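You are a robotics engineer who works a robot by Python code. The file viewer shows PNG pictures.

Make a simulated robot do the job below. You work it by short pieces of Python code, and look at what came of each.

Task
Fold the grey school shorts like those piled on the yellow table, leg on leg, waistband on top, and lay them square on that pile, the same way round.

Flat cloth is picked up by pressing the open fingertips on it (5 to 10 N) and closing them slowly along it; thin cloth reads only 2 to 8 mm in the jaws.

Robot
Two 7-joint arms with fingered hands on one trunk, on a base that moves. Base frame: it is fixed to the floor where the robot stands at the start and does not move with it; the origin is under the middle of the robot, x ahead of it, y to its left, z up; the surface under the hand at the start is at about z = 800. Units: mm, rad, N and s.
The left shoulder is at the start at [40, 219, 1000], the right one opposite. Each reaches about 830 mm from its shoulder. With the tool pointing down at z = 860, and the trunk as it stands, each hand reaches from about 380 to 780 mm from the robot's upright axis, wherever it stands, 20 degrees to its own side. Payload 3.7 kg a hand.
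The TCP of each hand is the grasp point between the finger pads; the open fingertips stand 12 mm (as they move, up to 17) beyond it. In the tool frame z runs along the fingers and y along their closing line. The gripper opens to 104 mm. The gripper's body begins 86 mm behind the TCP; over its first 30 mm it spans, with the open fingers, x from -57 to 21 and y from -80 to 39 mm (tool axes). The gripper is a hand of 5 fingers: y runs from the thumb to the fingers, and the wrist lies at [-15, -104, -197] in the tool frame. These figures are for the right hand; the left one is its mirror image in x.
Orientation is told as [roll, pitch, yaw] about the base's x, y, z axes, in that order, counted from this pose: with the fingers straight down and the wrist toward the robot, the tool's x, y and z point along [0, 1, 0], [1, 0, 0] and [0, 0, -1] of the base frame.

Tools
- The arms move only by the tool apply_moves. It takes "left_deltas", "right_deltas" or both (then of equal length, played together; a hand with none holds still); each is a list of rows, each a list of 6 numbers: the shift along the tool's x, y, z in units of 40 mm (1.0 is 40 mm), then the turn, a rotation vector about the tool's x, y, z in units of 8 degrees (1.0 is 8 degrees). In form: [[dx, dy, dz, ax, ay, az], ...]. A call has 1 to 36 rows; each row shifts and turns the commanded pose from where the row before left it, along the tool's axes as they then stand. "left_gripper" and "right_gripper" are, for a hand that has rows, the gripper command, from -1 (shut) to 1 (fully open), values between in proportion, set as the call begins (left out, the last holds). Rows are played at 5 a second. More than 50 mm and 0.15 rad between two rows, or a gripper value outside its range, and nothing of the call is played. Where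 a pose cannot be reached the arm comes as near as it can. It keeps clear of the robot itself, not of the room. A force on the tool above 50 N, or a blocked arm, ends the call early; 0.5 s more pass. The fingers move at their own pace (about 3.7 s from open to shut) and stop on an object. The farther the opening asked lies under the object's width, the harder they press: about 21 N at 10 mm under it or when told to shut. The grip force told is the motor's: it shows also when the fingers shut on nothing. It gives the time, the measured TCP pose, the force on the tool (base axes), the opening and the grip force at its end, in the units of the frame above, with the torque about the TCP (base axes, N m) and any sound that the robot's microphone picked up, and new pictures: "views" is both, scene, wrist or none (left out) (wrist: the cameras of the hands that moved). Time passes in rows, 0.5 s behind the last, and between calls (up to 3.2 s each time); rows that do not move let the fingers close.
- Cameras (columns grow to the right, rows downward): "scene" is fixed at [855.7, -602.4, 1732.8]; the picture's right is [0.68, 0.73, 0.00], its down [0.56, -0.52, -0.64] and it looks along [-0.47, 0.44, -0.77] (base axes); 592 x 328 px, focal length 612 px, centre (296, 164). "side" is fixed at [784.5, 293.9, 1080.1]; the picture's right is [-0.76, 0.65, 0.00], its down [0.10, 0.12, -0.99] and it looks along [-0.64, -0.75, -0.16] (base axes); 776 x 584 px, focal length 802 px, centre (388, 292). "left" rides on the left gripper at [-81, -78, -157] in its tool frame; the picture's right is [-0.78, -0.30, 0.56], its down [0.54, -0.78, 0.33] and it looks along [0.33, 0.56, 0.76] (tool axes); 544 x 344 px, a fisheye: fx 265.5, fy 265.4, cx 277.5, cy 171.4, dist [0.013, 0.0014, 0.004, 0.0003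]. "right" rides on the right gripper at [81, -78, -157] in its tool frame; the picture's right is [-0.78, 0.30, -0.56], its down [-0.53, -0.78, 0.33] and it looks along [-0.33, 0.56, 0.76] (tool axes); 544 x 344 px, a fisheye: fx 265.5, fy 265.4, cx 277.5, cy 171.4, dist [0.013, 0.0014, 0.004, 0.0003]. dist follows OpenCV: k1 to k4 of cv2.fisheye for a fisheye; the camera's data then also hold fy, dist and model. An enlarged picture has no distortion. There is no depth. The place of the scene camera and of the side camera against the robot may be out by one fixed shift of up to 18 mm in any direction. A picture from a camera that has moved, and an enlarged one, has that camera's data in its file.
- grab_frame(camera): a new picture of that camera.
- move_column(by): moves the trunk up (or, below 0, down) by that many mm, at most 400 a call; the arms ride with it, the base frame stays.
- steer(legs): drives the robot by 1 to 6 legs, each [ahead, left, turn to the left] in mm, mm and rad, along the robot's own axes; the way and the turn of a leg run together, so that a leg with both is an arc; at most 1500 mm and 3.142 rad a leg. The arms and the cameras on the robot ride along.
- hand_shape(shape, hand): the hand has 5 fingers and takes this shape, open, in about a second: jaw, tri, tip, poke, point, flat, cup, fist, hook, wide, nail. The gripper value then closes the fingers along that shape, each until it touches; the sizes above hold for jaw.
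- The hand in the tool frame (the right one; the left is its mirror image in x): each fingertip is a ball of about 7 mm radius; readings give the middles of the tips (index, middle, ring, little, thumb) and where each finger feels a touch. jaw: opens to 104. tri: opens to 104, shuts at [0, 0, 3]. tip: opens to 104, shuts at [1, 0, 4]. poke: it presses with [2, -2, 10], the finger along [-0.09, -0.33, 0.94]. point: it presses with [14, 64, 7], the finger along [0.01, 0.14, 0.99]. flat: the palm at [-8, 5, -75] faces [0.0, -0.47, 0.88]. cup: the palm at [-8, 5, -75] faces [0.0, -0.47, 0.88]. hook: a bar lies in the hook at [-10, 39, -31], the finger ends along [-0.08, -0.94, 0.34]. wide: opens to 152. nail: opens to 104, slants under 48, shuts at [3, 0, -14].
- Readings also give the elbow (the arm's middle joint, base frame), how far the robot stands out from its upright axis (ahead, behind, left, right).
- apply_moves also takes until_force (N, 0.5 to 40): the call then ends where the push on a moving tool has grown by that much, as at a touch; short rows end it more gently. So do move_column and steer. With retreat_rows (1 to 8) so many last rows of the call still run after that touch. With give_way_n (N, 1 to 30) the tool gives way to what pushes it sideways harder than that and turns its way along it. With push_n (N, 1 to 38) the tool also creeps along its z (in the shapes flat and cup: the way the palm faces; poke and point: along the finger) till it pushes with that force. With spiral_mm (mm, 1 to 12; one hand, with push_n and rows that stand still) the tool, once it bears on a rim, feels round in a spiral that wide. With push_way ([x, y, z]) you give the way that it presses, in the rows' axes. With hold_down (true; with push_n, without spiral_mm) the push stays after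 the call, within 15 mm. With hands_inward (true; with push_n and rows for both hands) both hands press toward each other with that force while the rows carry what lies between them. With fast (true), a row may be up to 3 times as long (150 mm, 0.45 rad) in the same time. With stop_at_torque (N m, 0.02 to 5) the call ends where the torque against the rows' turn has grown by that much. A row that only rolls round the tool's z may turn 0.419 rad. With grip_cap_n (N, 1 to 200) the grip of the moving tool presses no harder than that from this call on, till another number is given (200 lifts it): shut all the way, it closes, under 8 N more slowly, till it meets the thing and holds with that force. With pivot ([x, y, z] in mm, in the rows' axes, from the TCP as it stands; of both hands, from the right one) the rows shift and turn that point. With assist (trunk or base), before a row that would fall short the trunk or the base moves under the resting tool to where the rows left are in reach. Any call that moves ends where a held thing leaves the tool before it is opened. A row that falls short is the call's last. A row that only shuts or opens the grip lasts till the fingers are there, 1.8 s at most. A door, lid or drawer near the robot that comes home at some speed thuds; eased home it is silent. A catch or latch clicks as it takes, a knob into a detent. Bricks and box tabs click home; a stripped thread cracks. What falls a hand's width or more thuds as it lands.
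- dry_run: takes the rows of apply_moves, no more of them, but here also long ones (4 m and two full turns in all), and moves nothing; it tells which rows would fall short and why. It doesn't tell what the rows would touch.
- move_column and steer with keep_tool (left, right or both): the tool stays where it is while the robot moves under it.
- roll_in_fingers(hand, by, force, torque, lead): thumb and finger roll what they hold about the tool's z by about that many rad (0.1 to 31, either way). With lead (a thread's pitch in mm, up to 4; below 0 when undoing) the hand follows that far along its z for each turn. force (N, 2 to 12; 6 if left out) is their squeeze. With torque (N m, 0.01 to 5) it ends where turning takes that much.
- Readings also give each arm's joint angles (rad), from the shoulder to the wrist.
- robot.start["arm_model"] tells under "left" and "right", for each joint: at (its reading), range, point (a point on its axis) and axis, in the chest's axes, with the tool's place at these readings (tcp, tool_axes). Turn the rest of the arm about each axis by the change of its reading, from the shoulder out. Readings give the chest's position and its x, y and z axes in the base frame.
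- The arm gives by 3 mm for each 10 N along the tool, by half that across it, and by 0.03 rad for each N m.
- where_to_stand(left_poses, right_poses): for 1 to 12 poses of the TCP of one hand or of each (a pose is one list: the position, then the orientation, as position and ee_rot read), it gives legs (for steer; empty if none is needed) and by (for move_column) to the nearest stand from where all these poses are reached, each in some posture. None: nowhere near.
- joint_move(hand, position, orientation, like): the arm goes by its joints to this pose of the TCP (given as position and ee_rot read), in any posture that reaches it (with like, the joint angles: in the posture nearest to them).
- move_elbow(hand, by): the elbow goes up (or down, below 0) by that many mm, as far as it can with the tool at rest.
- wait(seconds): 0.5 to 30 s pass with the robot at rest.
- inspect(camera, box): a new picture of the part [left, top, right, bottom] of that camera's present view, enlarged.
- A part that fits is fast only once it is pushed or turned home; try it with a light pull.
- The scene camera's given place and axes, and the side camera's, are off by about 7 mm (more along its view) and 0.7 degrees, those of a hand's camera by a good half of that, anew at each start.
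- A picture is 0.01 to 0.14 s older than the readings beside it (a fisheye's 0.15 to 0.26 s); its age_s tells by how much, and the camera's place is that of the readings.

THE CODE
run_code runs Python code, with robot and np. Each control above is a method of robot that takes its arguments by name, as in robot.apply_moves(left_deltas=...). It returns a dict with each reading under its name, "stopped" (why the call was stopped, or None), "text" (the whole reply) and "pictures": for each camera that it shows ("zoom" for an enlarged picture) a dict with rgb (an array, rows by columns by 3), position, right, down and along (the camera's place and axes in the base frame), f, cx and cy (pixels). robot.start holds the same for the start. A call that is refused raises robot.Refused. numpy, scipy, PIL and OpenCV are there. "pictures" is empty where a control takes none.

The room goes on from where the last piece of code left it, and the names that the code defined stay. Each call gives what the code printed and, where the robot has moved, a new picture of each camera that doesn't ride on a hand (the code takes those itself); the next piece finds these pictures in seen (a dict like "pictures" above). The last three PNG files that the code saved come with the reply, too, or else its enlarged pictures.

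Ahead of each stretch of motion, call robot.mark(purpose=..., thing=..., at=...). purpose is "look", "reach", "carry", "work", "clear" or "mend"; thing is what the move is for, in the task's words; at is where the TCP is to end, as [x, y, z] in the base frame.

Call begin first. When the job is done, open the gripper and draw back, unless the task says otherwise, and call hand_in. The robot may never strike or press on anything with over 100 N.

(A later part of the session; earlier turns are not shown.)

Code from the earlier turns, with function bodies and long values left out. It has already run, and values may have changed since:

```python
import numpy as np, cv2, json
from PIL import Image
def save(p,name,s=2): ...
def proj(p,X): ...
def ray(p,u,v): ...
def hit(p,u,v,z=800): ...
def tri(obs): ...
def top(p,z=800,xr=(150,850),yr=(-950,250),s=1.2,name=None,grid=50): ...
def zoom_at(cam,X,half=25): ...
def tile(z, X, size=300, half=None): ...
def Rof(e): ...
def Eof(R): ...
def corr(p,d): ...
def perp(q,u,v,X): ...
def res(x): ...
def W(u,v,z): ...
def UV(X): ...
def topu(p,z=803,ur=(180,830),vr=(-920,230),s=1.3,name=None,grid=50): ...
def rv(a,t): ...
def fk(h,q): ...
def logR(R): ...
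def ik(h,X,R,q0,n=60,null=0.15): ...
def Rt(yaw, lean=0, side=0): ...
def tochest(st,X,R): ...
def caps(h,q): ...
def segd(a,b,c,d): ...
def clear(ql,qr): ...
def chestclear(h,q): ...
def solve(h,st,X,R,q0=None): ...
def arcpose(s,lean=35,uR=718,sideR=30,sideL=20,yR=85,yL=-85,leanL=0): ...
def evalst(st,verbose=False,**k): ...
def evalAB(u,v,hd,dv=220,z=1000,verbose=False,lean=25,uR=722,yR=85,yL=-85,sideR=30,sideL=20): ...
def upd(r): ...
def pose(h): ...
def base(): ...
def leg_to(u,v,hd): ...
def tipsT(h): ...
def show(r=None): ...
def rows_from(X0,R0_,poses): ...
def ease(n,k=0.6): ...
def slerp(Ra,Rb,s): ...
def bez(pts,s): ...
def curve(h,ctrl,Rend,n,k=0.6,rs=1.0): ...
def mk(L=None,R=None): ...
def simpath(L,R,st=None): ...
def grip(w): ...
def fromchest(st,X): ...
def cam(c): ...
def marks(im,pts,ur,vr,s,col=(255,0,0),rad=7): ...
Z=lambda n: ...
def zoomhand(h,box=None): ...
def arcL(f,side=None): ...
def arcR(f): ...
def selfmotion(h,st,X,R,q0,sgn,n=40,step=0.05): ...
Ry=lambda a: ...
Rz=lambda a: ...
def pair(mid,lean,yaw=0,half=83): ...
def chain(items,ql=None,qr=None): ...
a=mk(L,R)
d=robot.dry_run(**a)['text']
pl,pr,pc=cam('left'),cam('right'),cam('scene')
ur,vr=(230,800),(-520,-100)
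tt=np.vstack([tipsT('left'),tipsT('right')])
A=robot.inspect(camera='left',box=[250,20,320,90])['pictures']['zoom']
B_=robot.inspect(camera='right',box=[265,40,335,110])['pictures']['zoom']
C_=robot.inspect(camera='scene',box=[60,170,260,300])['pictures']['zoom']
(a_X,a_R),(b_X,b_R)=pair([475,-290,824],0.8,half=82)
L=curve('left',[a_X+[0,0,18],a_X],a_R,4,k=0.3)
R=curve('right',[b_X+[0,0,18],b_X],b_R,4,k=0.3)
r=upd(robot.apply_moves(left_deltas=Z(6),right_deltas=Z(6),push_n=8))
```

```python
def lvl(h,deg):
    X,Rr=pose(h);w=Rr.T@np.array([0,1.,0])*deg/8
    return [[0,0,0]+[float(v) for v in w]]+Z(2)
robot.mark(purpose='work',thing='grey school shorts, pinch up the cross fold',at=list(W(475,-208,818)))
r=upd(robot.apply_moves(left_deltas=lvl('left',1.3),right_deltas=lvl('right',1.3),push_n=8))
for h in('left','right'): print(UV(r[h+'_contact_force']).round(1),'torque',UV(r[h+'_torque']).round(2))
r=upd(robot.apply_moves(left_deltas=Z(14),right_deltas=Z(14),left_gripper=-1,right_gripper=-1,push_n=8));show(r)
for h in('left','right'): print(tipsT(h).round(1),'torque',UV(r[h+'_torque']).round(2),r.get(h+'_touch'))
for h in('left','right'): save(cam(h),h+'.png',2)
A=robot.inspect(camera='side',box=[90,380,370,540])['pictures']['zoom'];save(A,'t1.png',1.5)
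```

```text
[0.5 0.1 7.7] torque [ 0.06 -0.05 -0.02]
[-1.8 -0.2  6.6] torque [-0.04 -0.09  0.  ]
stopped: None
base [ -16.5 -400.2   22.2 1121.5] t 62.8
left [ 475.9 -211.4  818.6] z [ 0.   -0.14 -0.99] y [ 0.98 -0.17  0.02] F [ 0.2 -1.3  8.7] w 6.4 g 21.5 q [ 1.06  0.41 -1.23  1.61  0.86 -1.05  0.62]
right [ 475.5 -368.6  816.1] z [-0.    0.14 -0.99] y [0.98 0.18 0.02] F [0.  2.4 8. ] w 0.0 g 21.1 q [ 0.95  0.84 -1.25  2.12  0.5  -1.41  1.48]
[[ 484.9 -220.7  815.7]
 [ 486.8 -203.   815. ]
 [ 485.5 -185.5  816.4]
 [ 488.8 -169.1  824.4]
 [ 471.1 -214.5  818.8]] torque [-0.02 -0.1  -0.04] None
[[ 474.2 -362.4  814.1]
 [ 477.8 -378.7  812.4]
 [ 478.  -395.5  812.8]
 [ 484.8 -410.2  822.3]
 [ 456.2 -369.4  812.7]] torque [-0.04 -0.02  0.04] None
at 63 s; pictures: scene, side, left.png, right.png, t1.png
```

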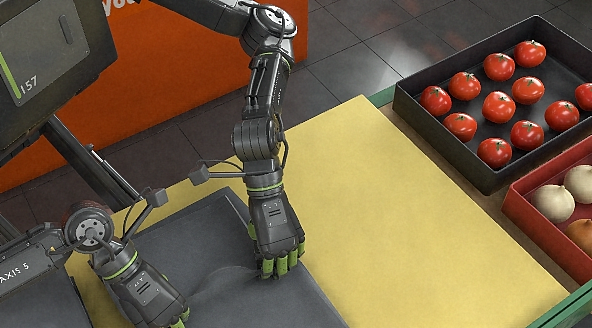

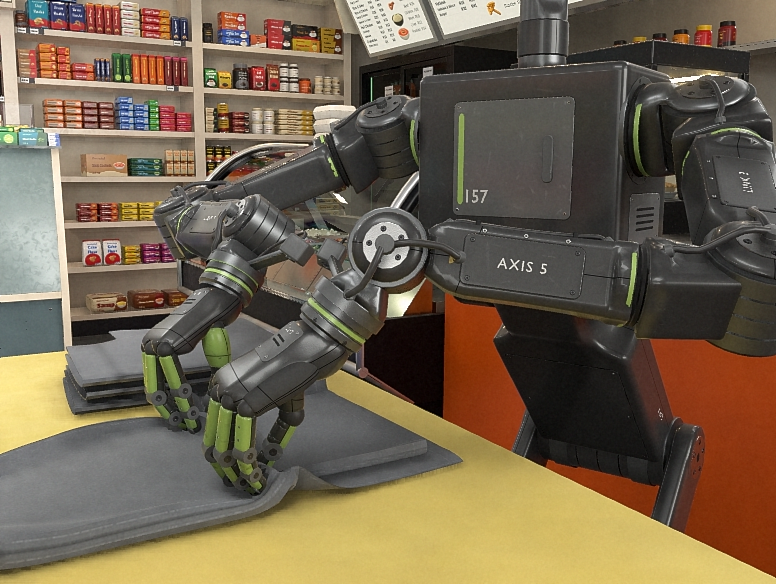

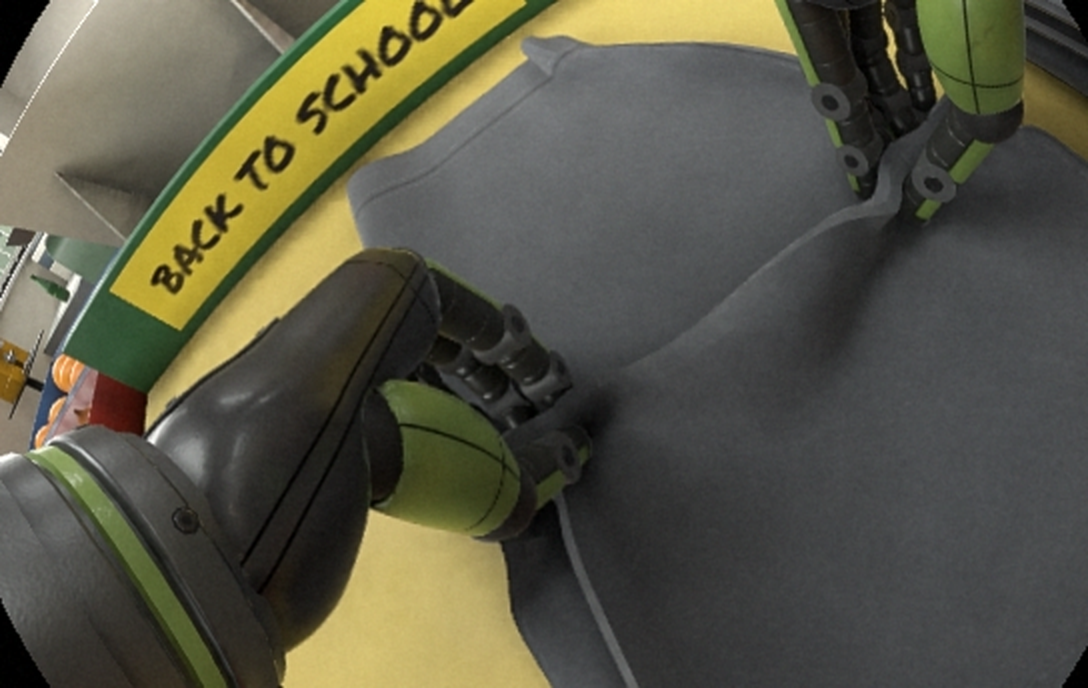

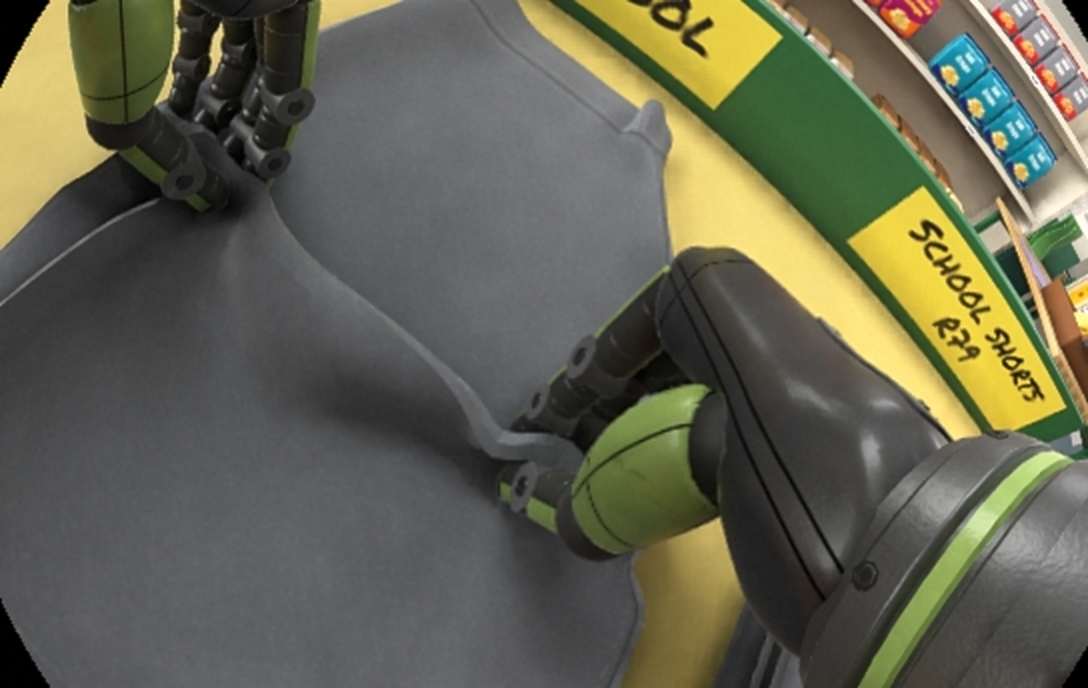

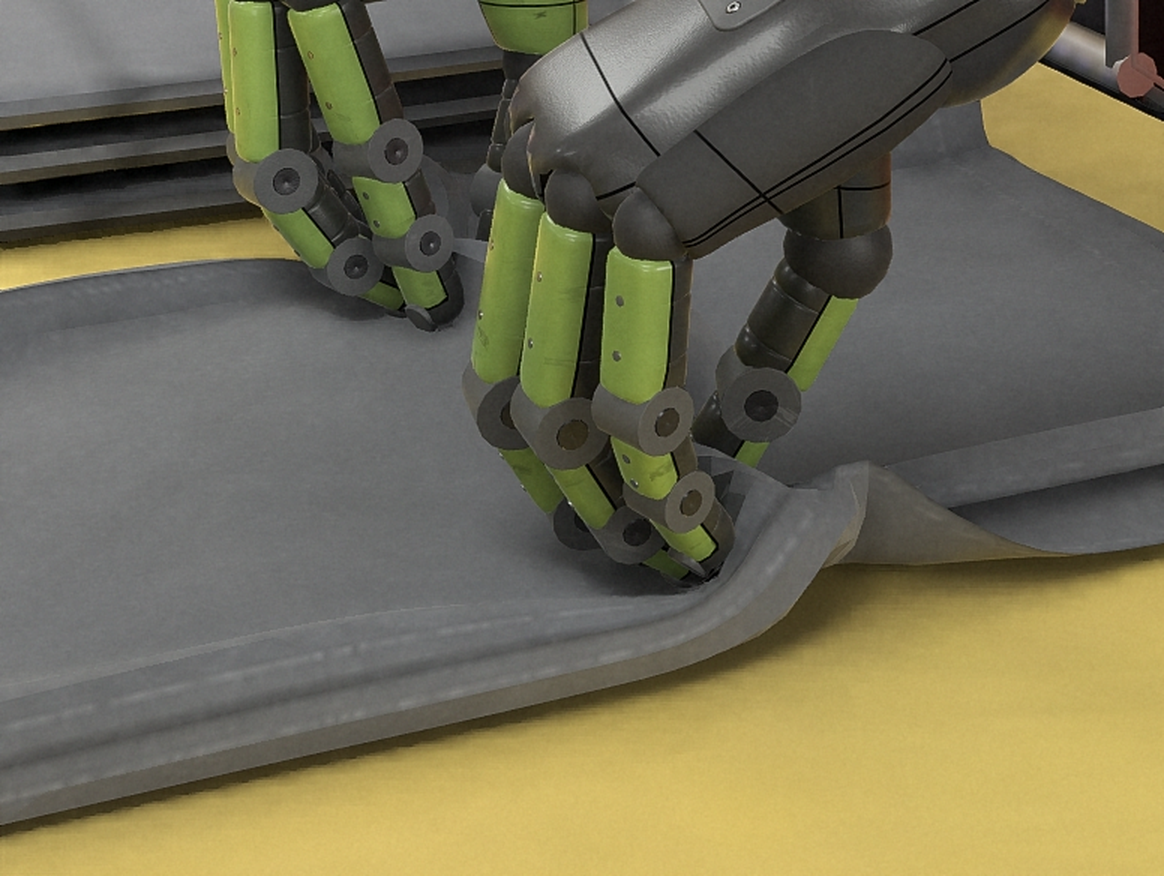

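```python
XL0,RL0=pose('left');XR0,RR0=pose('right');MID0=(XL0+XR0)/2;HV=(XL0-XR0)/2
def pair2(mid,lean,yaw=0):
    mid=np.array(mid,float);Q=Rz(yaw);hv=np.array([HV[0],HV[1],1.0])
    return (mid+Q@hv,Q@Ry(lean)@RL0),(mid-Q@hv,Q@Ry(lean)@RR0)
def both(seq): return [s[0] for s in seq],[s[1] for s in seq]
L,R=both([pair2(MID0+[0,0,90*s],0) for s in ease(8,0.6)])
robot.mark(purpose='carry',thing='grey school shorts, lift at the cross fold',at=list(W(520,-360,1100)))
r=upd(robot.apply_moves(**mk(L,R)));show(r)
for h in('left','right'): save(cam(h),h+'.png',2)
A=robot.inspect(camera='side',box=[0,280,480,584])['pictures']['zoom'];save(A,'t1.png',1.5)
```

```text
left_deltas 8 max step 14.4 0.0
right_deltas 8 max step 14.4 0.0
stopped: None
base [ -16.5 -400.2   22.2 1121.6] t 64.9
left [ 475.7 -209.7  902.8] z [-0.01 -0.14 -0.99] y [ 0.99 -0.17  0.01] F [-0.2 -0.1 -0.8] w 2.8 g 21.2 q [ 1.2   0.41 -1.15  1.67  0.98 -1.23  0.63]
right [ 474.9 -370.   901.7] z [-0.01  0.14 -0.99] y [0.98 0.18 0.02] F [-0.3  0.4 -0.6] w 0.0 g 21.1 q [ 1.1   0.84 -1.12  2.2   0.71 -1.6   1.43]
at 65 s; pictures: scene, side, left.png, right.png, t1.png
```

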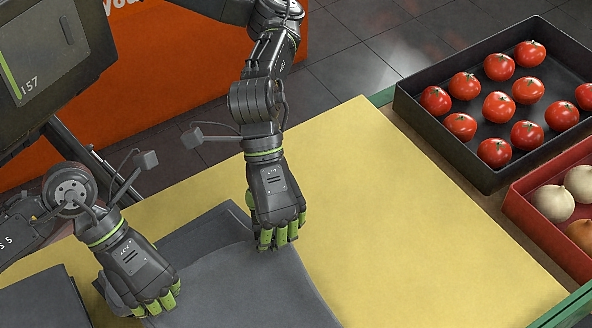

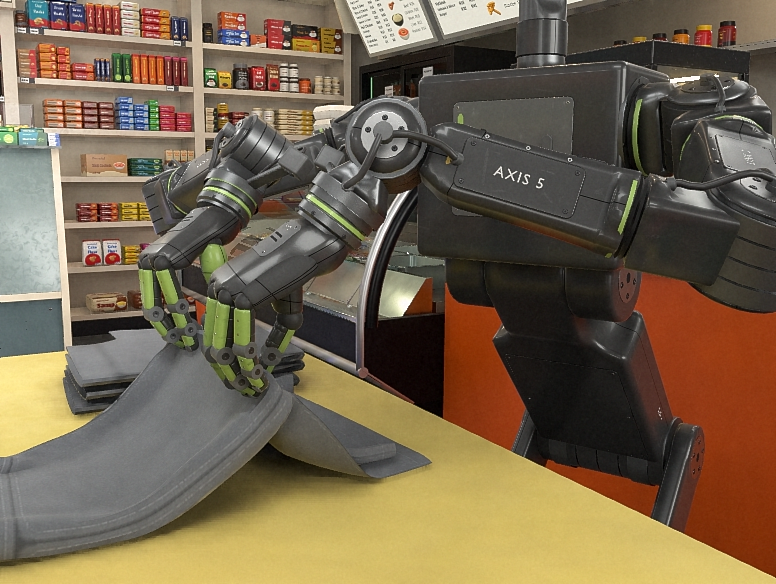

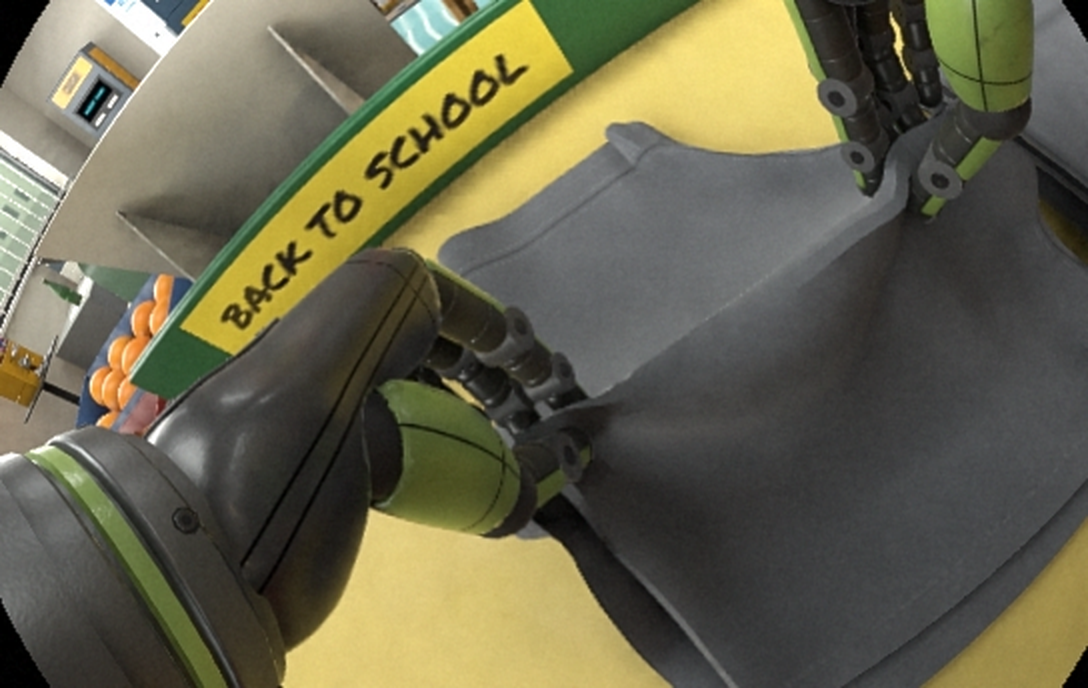

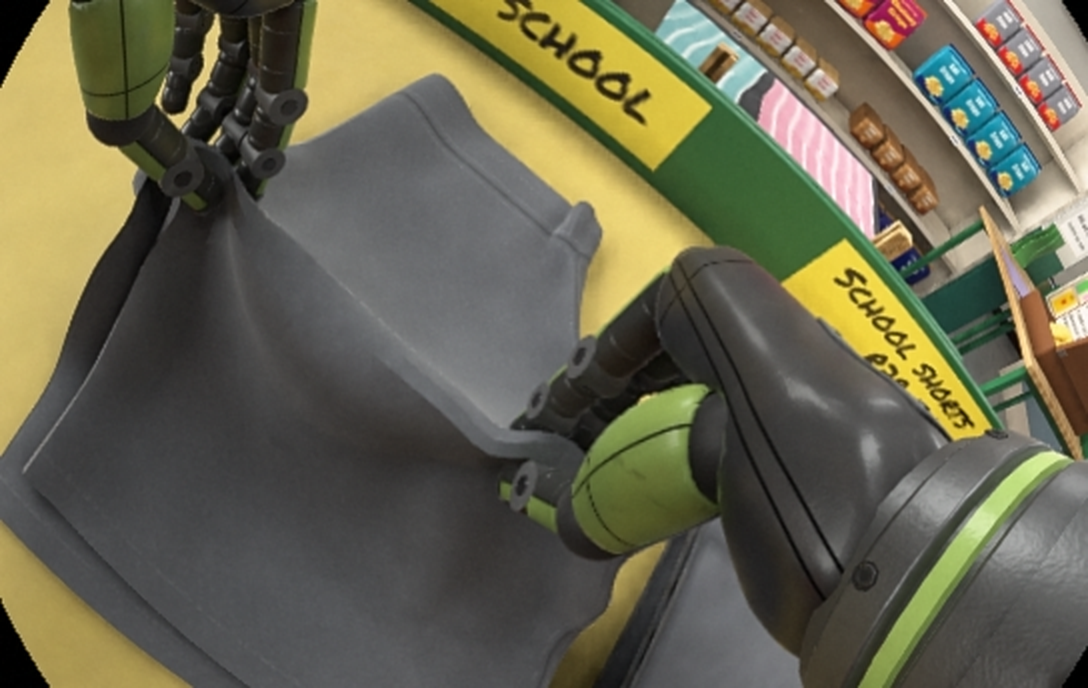

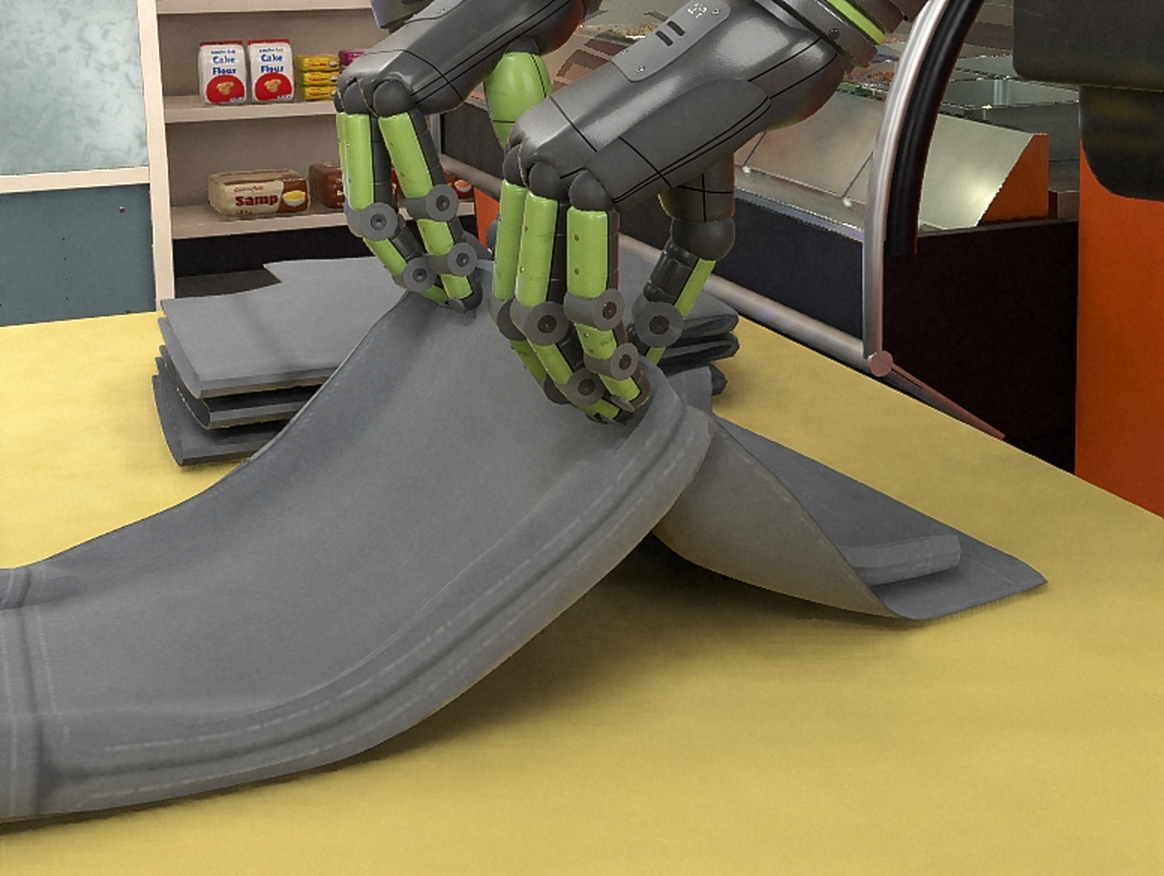

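```python
A=robot.inspect(camera='scene',box=[60,235,220,328])['pictures']['zoom'];save(A,'t1.png',2)
B_=robot.inspect(camera='side',box=[190,370,440,510])['pictures']['zoom'];im=B_['rgb'].astype(float);Image.fromarray((255*(im/255)**0.6).astype(np.uint8)).resize((1164,876)).save('t2.png')
pl,pr,pc=cam('left'),cam('right'),cam('scene')
ur,vr=(230,800),(-520,-100)
Image.fromarray(np.hstack([topu(p,805,ur,vr,1.3) for p in(pc,pl,pr)])).save('t3.png')
ps=cam('side');print([UV(hit(ps,u,v,802)).round(0) for u,v in[(272,444),(300,458),(340,472),(378,478),(431,463)]])
r=upd(robot.wait(seconds=0.5));print(r['left_mean force'],r['right_mean force'])
```

```text
[array([ 416., -304.,  802.]), array([ 409., -255.,  802.]), array([ 393., -204.,  802.]), array([ 370., -175.,  802.]), array([ 308., -181.,  802.])]
[-0.17, -0.19, -0.74] [-0.3, 0.48, -0.83]
at 65 s; pictures: scene, side, t1.png, t2.png, t3.png
```

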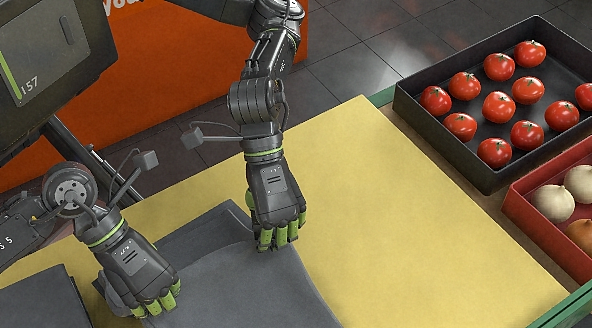

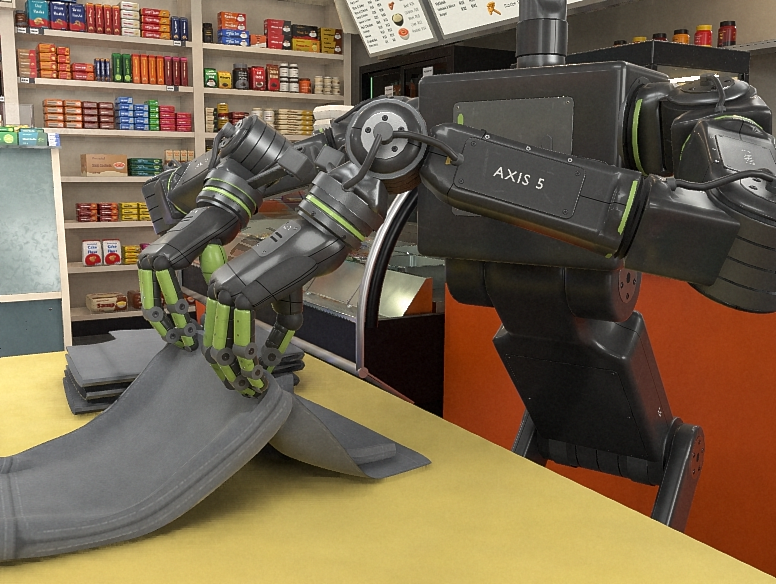

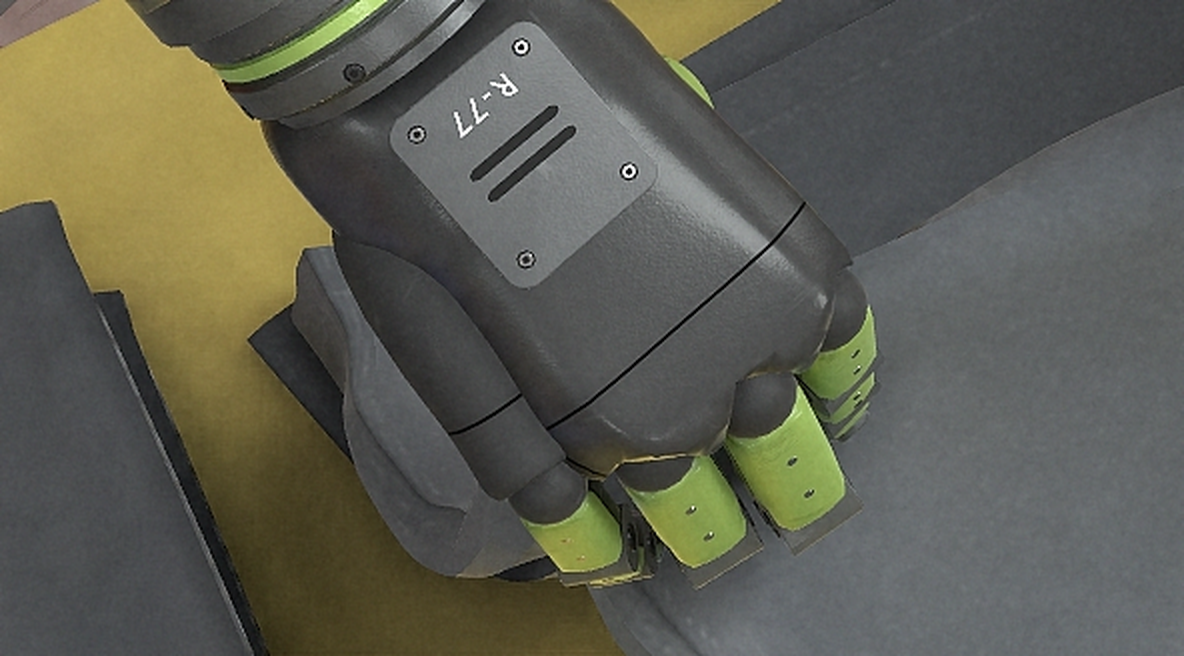

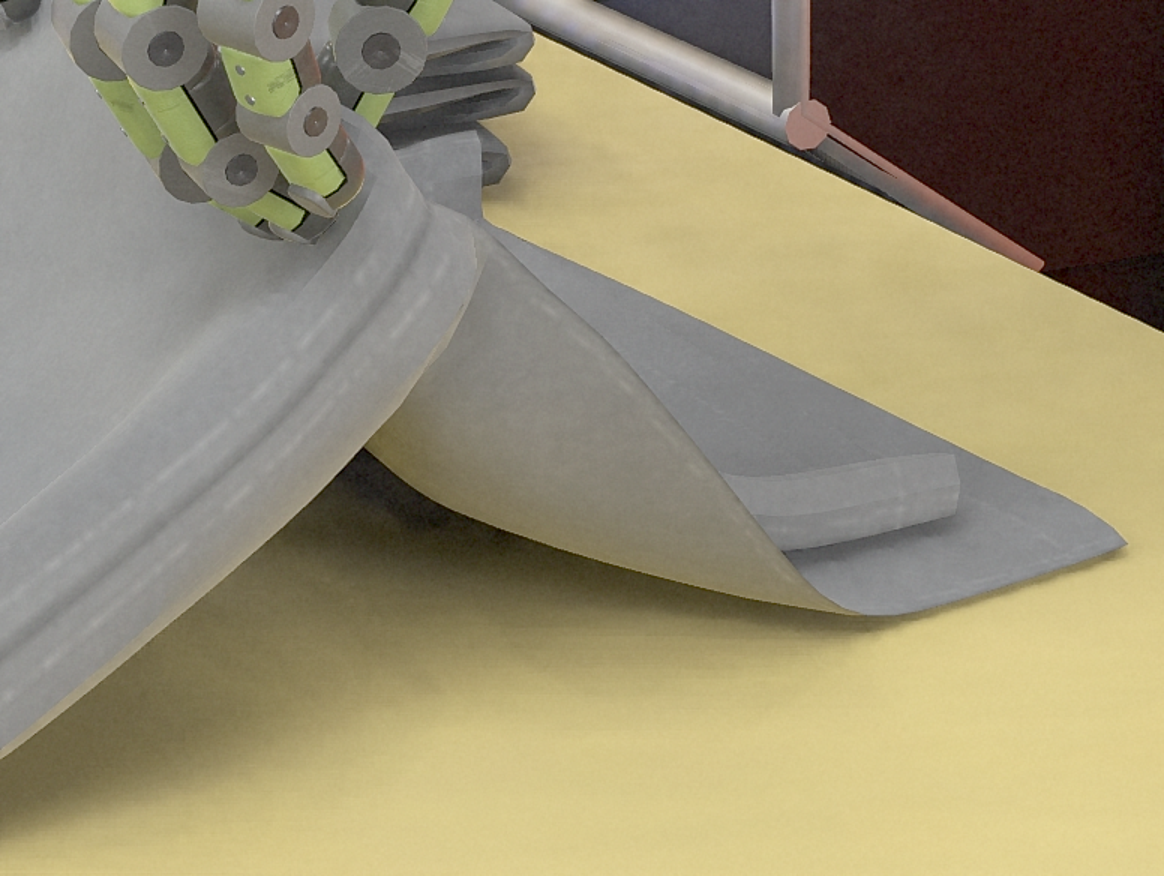

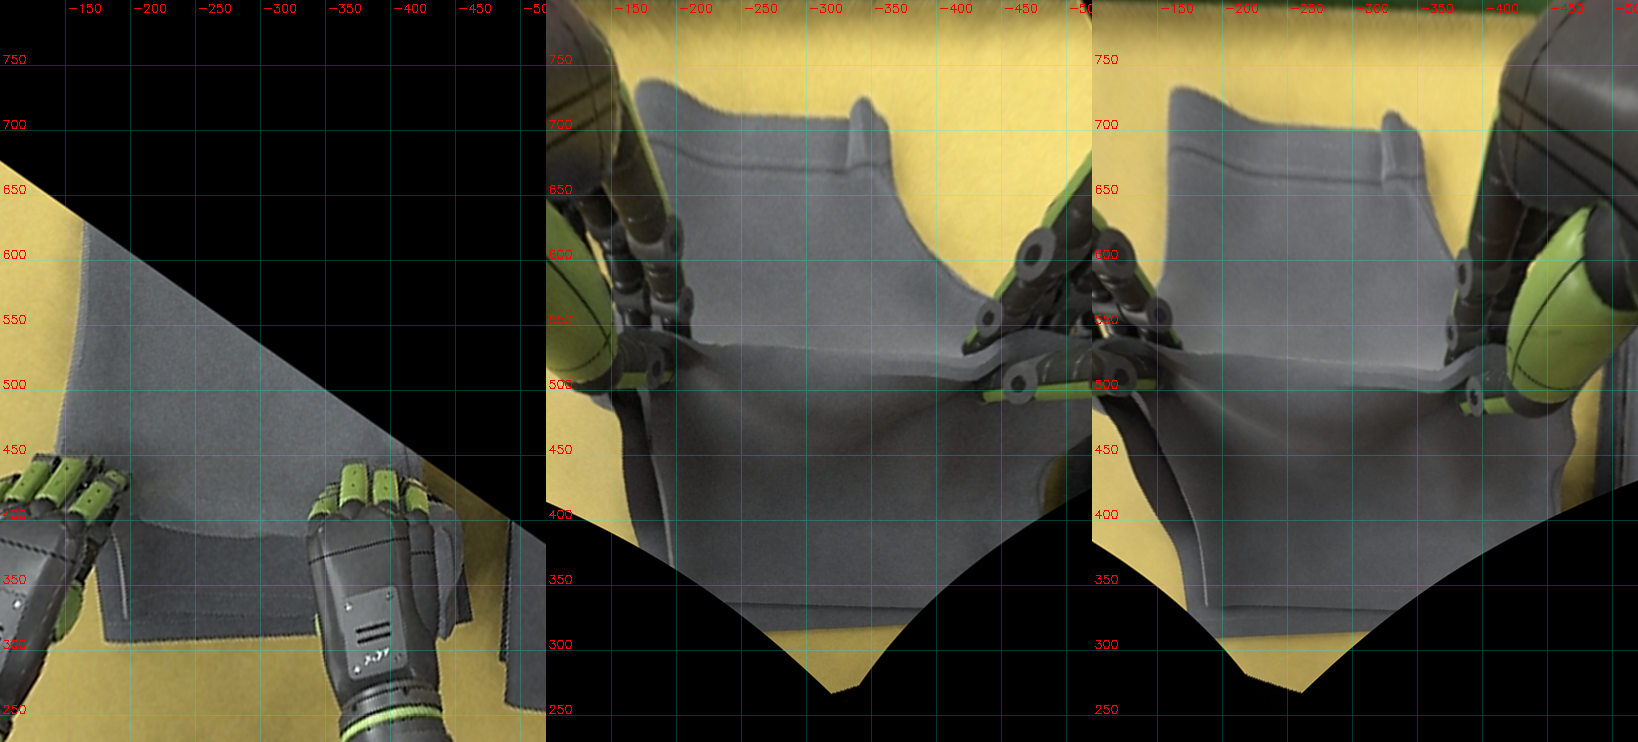

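```python
L,R=both([pair2(MID0+[8*s,0,88+130*s],8*s) for s in ease(10,0.6)])
a=mk(L,R);simpath(L,R);d=robot.dry_run(**a)['text'];assert 'fall short' not in d
r=upd(robot.apply_moves(**a));show(r)
for h in('left','right'): save(cam(h),h+'.png',2)
A=robot.inspect(camera='side',box=[60,170,480,540])['pictures']['zoom'];save(A,'t1.png',1.5)
```

```text
left_deltas 10 max step 16.8 0.019
right_deltas 10 max step 16.8 0.018
errL 0 marL 0.80 errR 0 marR 0.30 clear 15 chest 227 171 [ 1.55  0.46 -1.25  1.7   1.17 -1.18  0.73] [ 1.84  0.88 -1.55  2.2   1.04 -1.51  1.57]
stopped: None
base [ -16.5 -400.2   22.2 1120.2] t 67.9
left [ 483.6 -211.5 1036.9] z [ 0.14 -0.14 -0.98] y [ 0.97 -0.17  0.16] F [-0.5  0.1 -1.2] w 2.8 g 20.9 q [ 1.4   0.4  -1.04  1.72  1.06 -1.34  0.66]
right [ 484.4 -368.7 1033.5] z [ 0.13  0.15 -0.98] y [0.97 0.17 0.16] F [-0.3  0.2 -1. ] w 0.0 g 20.9 q [ 1.39  0.79 -1.02  2.21  0.89 -1.8   1.38]
at 69 s; pictures: scene, side, left.png, right.png, t1.png
```

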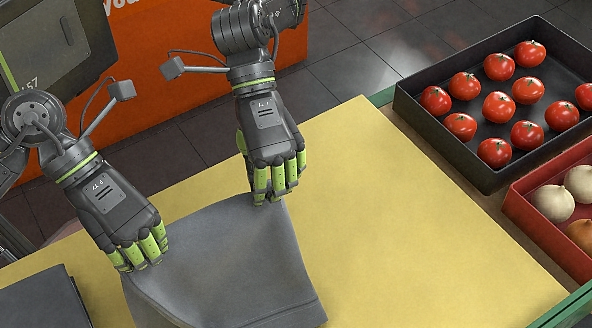

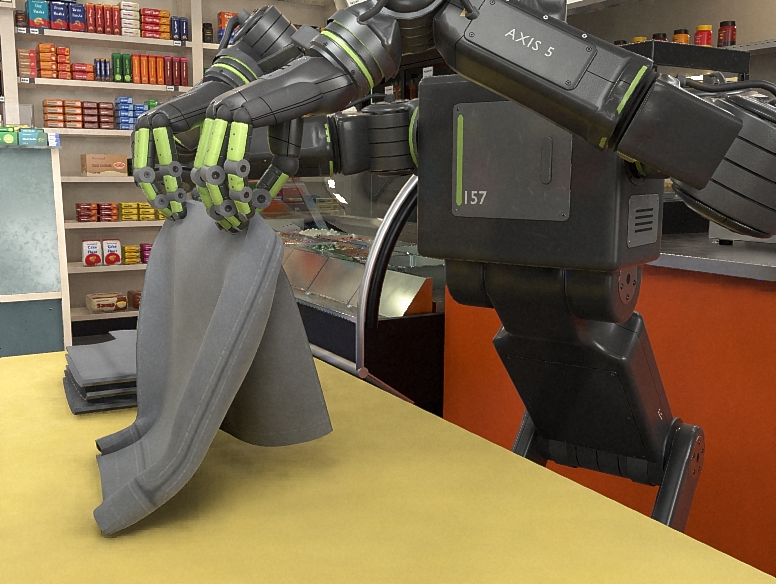

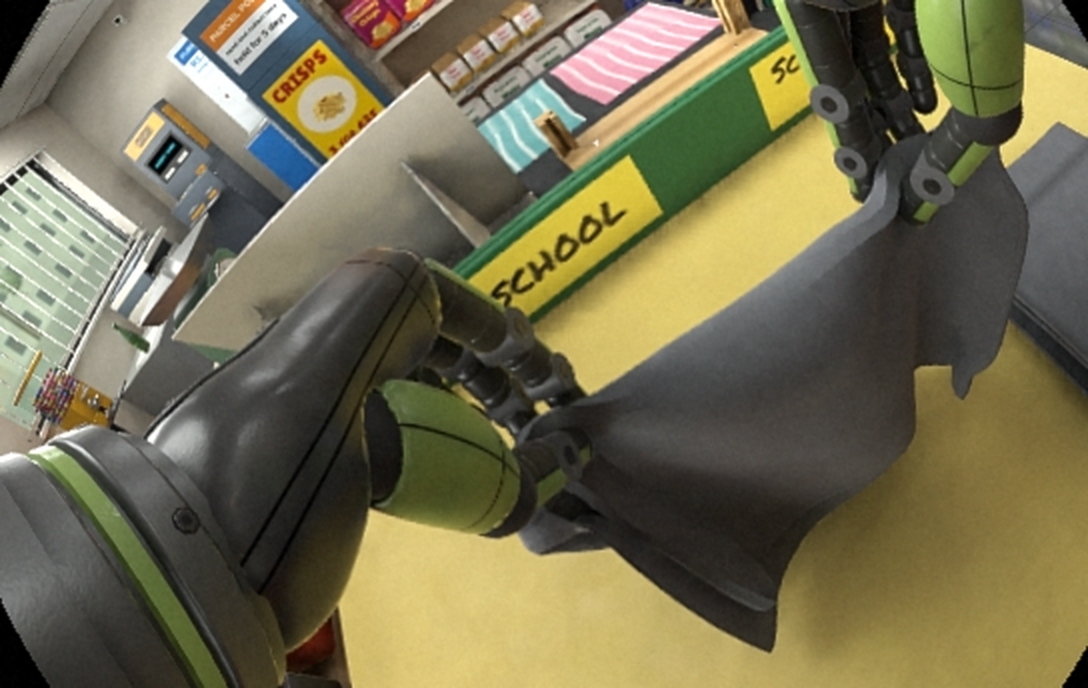

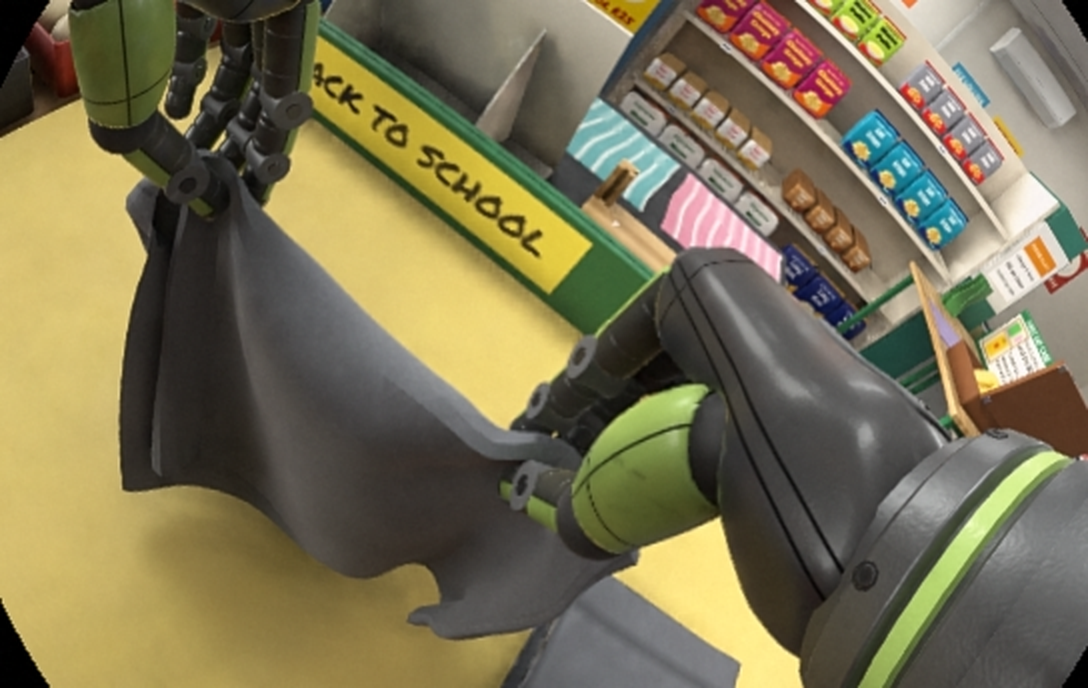

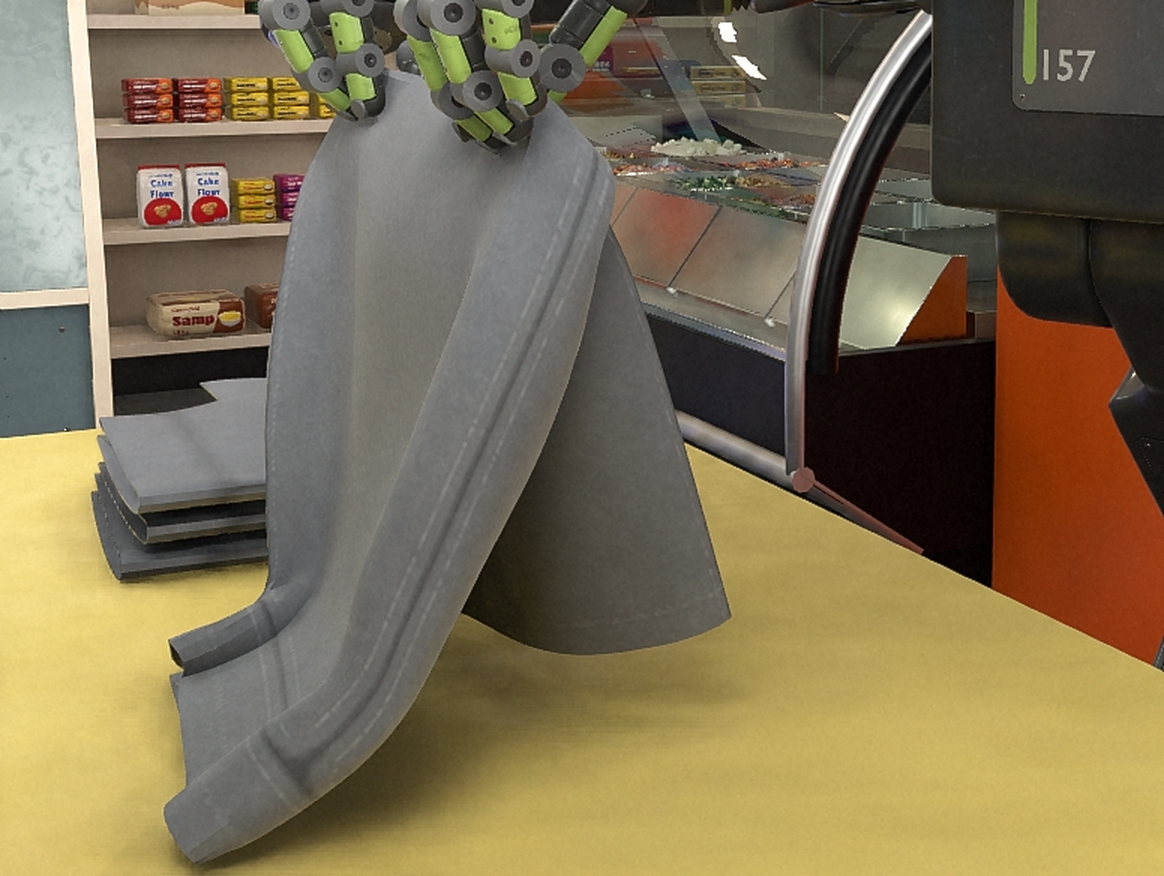

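```python
HV0=HV.copy()
def pair2(mid,lean,yaw=0,half=82.):
    mid=np.array(mid,float);Q=Rz(yaw);hv=np.array([0.2,half,1.0])
    return (mid+Q@hv,Q@Ry(lean)@RL0),(mid-Q@hv,Q@Ry(lean)@RR0)
def mid(): return (pose('left')[0]+pose('right')[0])/2
m0=mid()
L,R=both([pair2(bez([m0,[505,-290,1125],[530,-340,1130],[545,-430,1125]],s),8+14*s,0,78.6+3.4*s) for s in ease(14,0.7)])
a=mk(L,R);simpath(L,R);d=robot.dry_run(**a)['text'];print(d[:300]);assert 'fall short' not in d
robot.mark(purpose='carry',thing='grey school shorts, to the pile',at=list(W(*L[-1][0])))
r=upd(robot.apply_moves(**a));show(r)
for h in('left','right'): save(cam(h),h+'.png',2)
A=robot.inspect(camera='side',box=[0,90,400,470])['pictures']['zoom'];save(A,'t1.png',1.5)
```

```text
left_deltas 14 max step 18.1 0.023
right_deltas 14 max step 18.7 0.023
errL 0 marL 0.49 errR 0 marR 0.31 clear 16 chest 204 172 [ 1.74  0.08 -1.31  1.47  0.96 -1.11  0.94] [ 1.8   1.32 -1.27  2.2   1.04 -1.38  1.07]
every row is in reach
left fingertips at the last pose, as now bent (base frame): [[488.0, -445.0, 1127.0], [492.0, -425.0, 1125.0], [494.0, -408.0, 1129.0], [496.0, -391.0, 1137.0], [475.0, -434.0, 1124.0]]
right fingertips at the last pose, as now bent (base frame): [[455.0, -587.0, 1122.0], [455.
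stopped: None
base [ -16.5 -400.2   22.2 1121.9] t 73.9
left [ 544.6 -348.2 1126.6] z [ 0.38 -0.14 -0.92] y [ 0.9  -0.17  0.4 ] F [-0.5 -1.1 -1.1] w 2.8 g 20.6 q [ 1.57  0.03 -1.09  1.5   0.8  -1.27  0.82]
right [ 543.8 -512.6 1124.8] z [ 0.37  0.15 -0.92] y [0.9  0.18 0.39] F [-0.2  1.3 -1.3] w 0.0 g 20.6 q [ 1.38  1.25 -0.77  2.22  1.   -1.52  1.  ]
at 75 s; pictures: scene, side, left.png, right.png, t1.png
```

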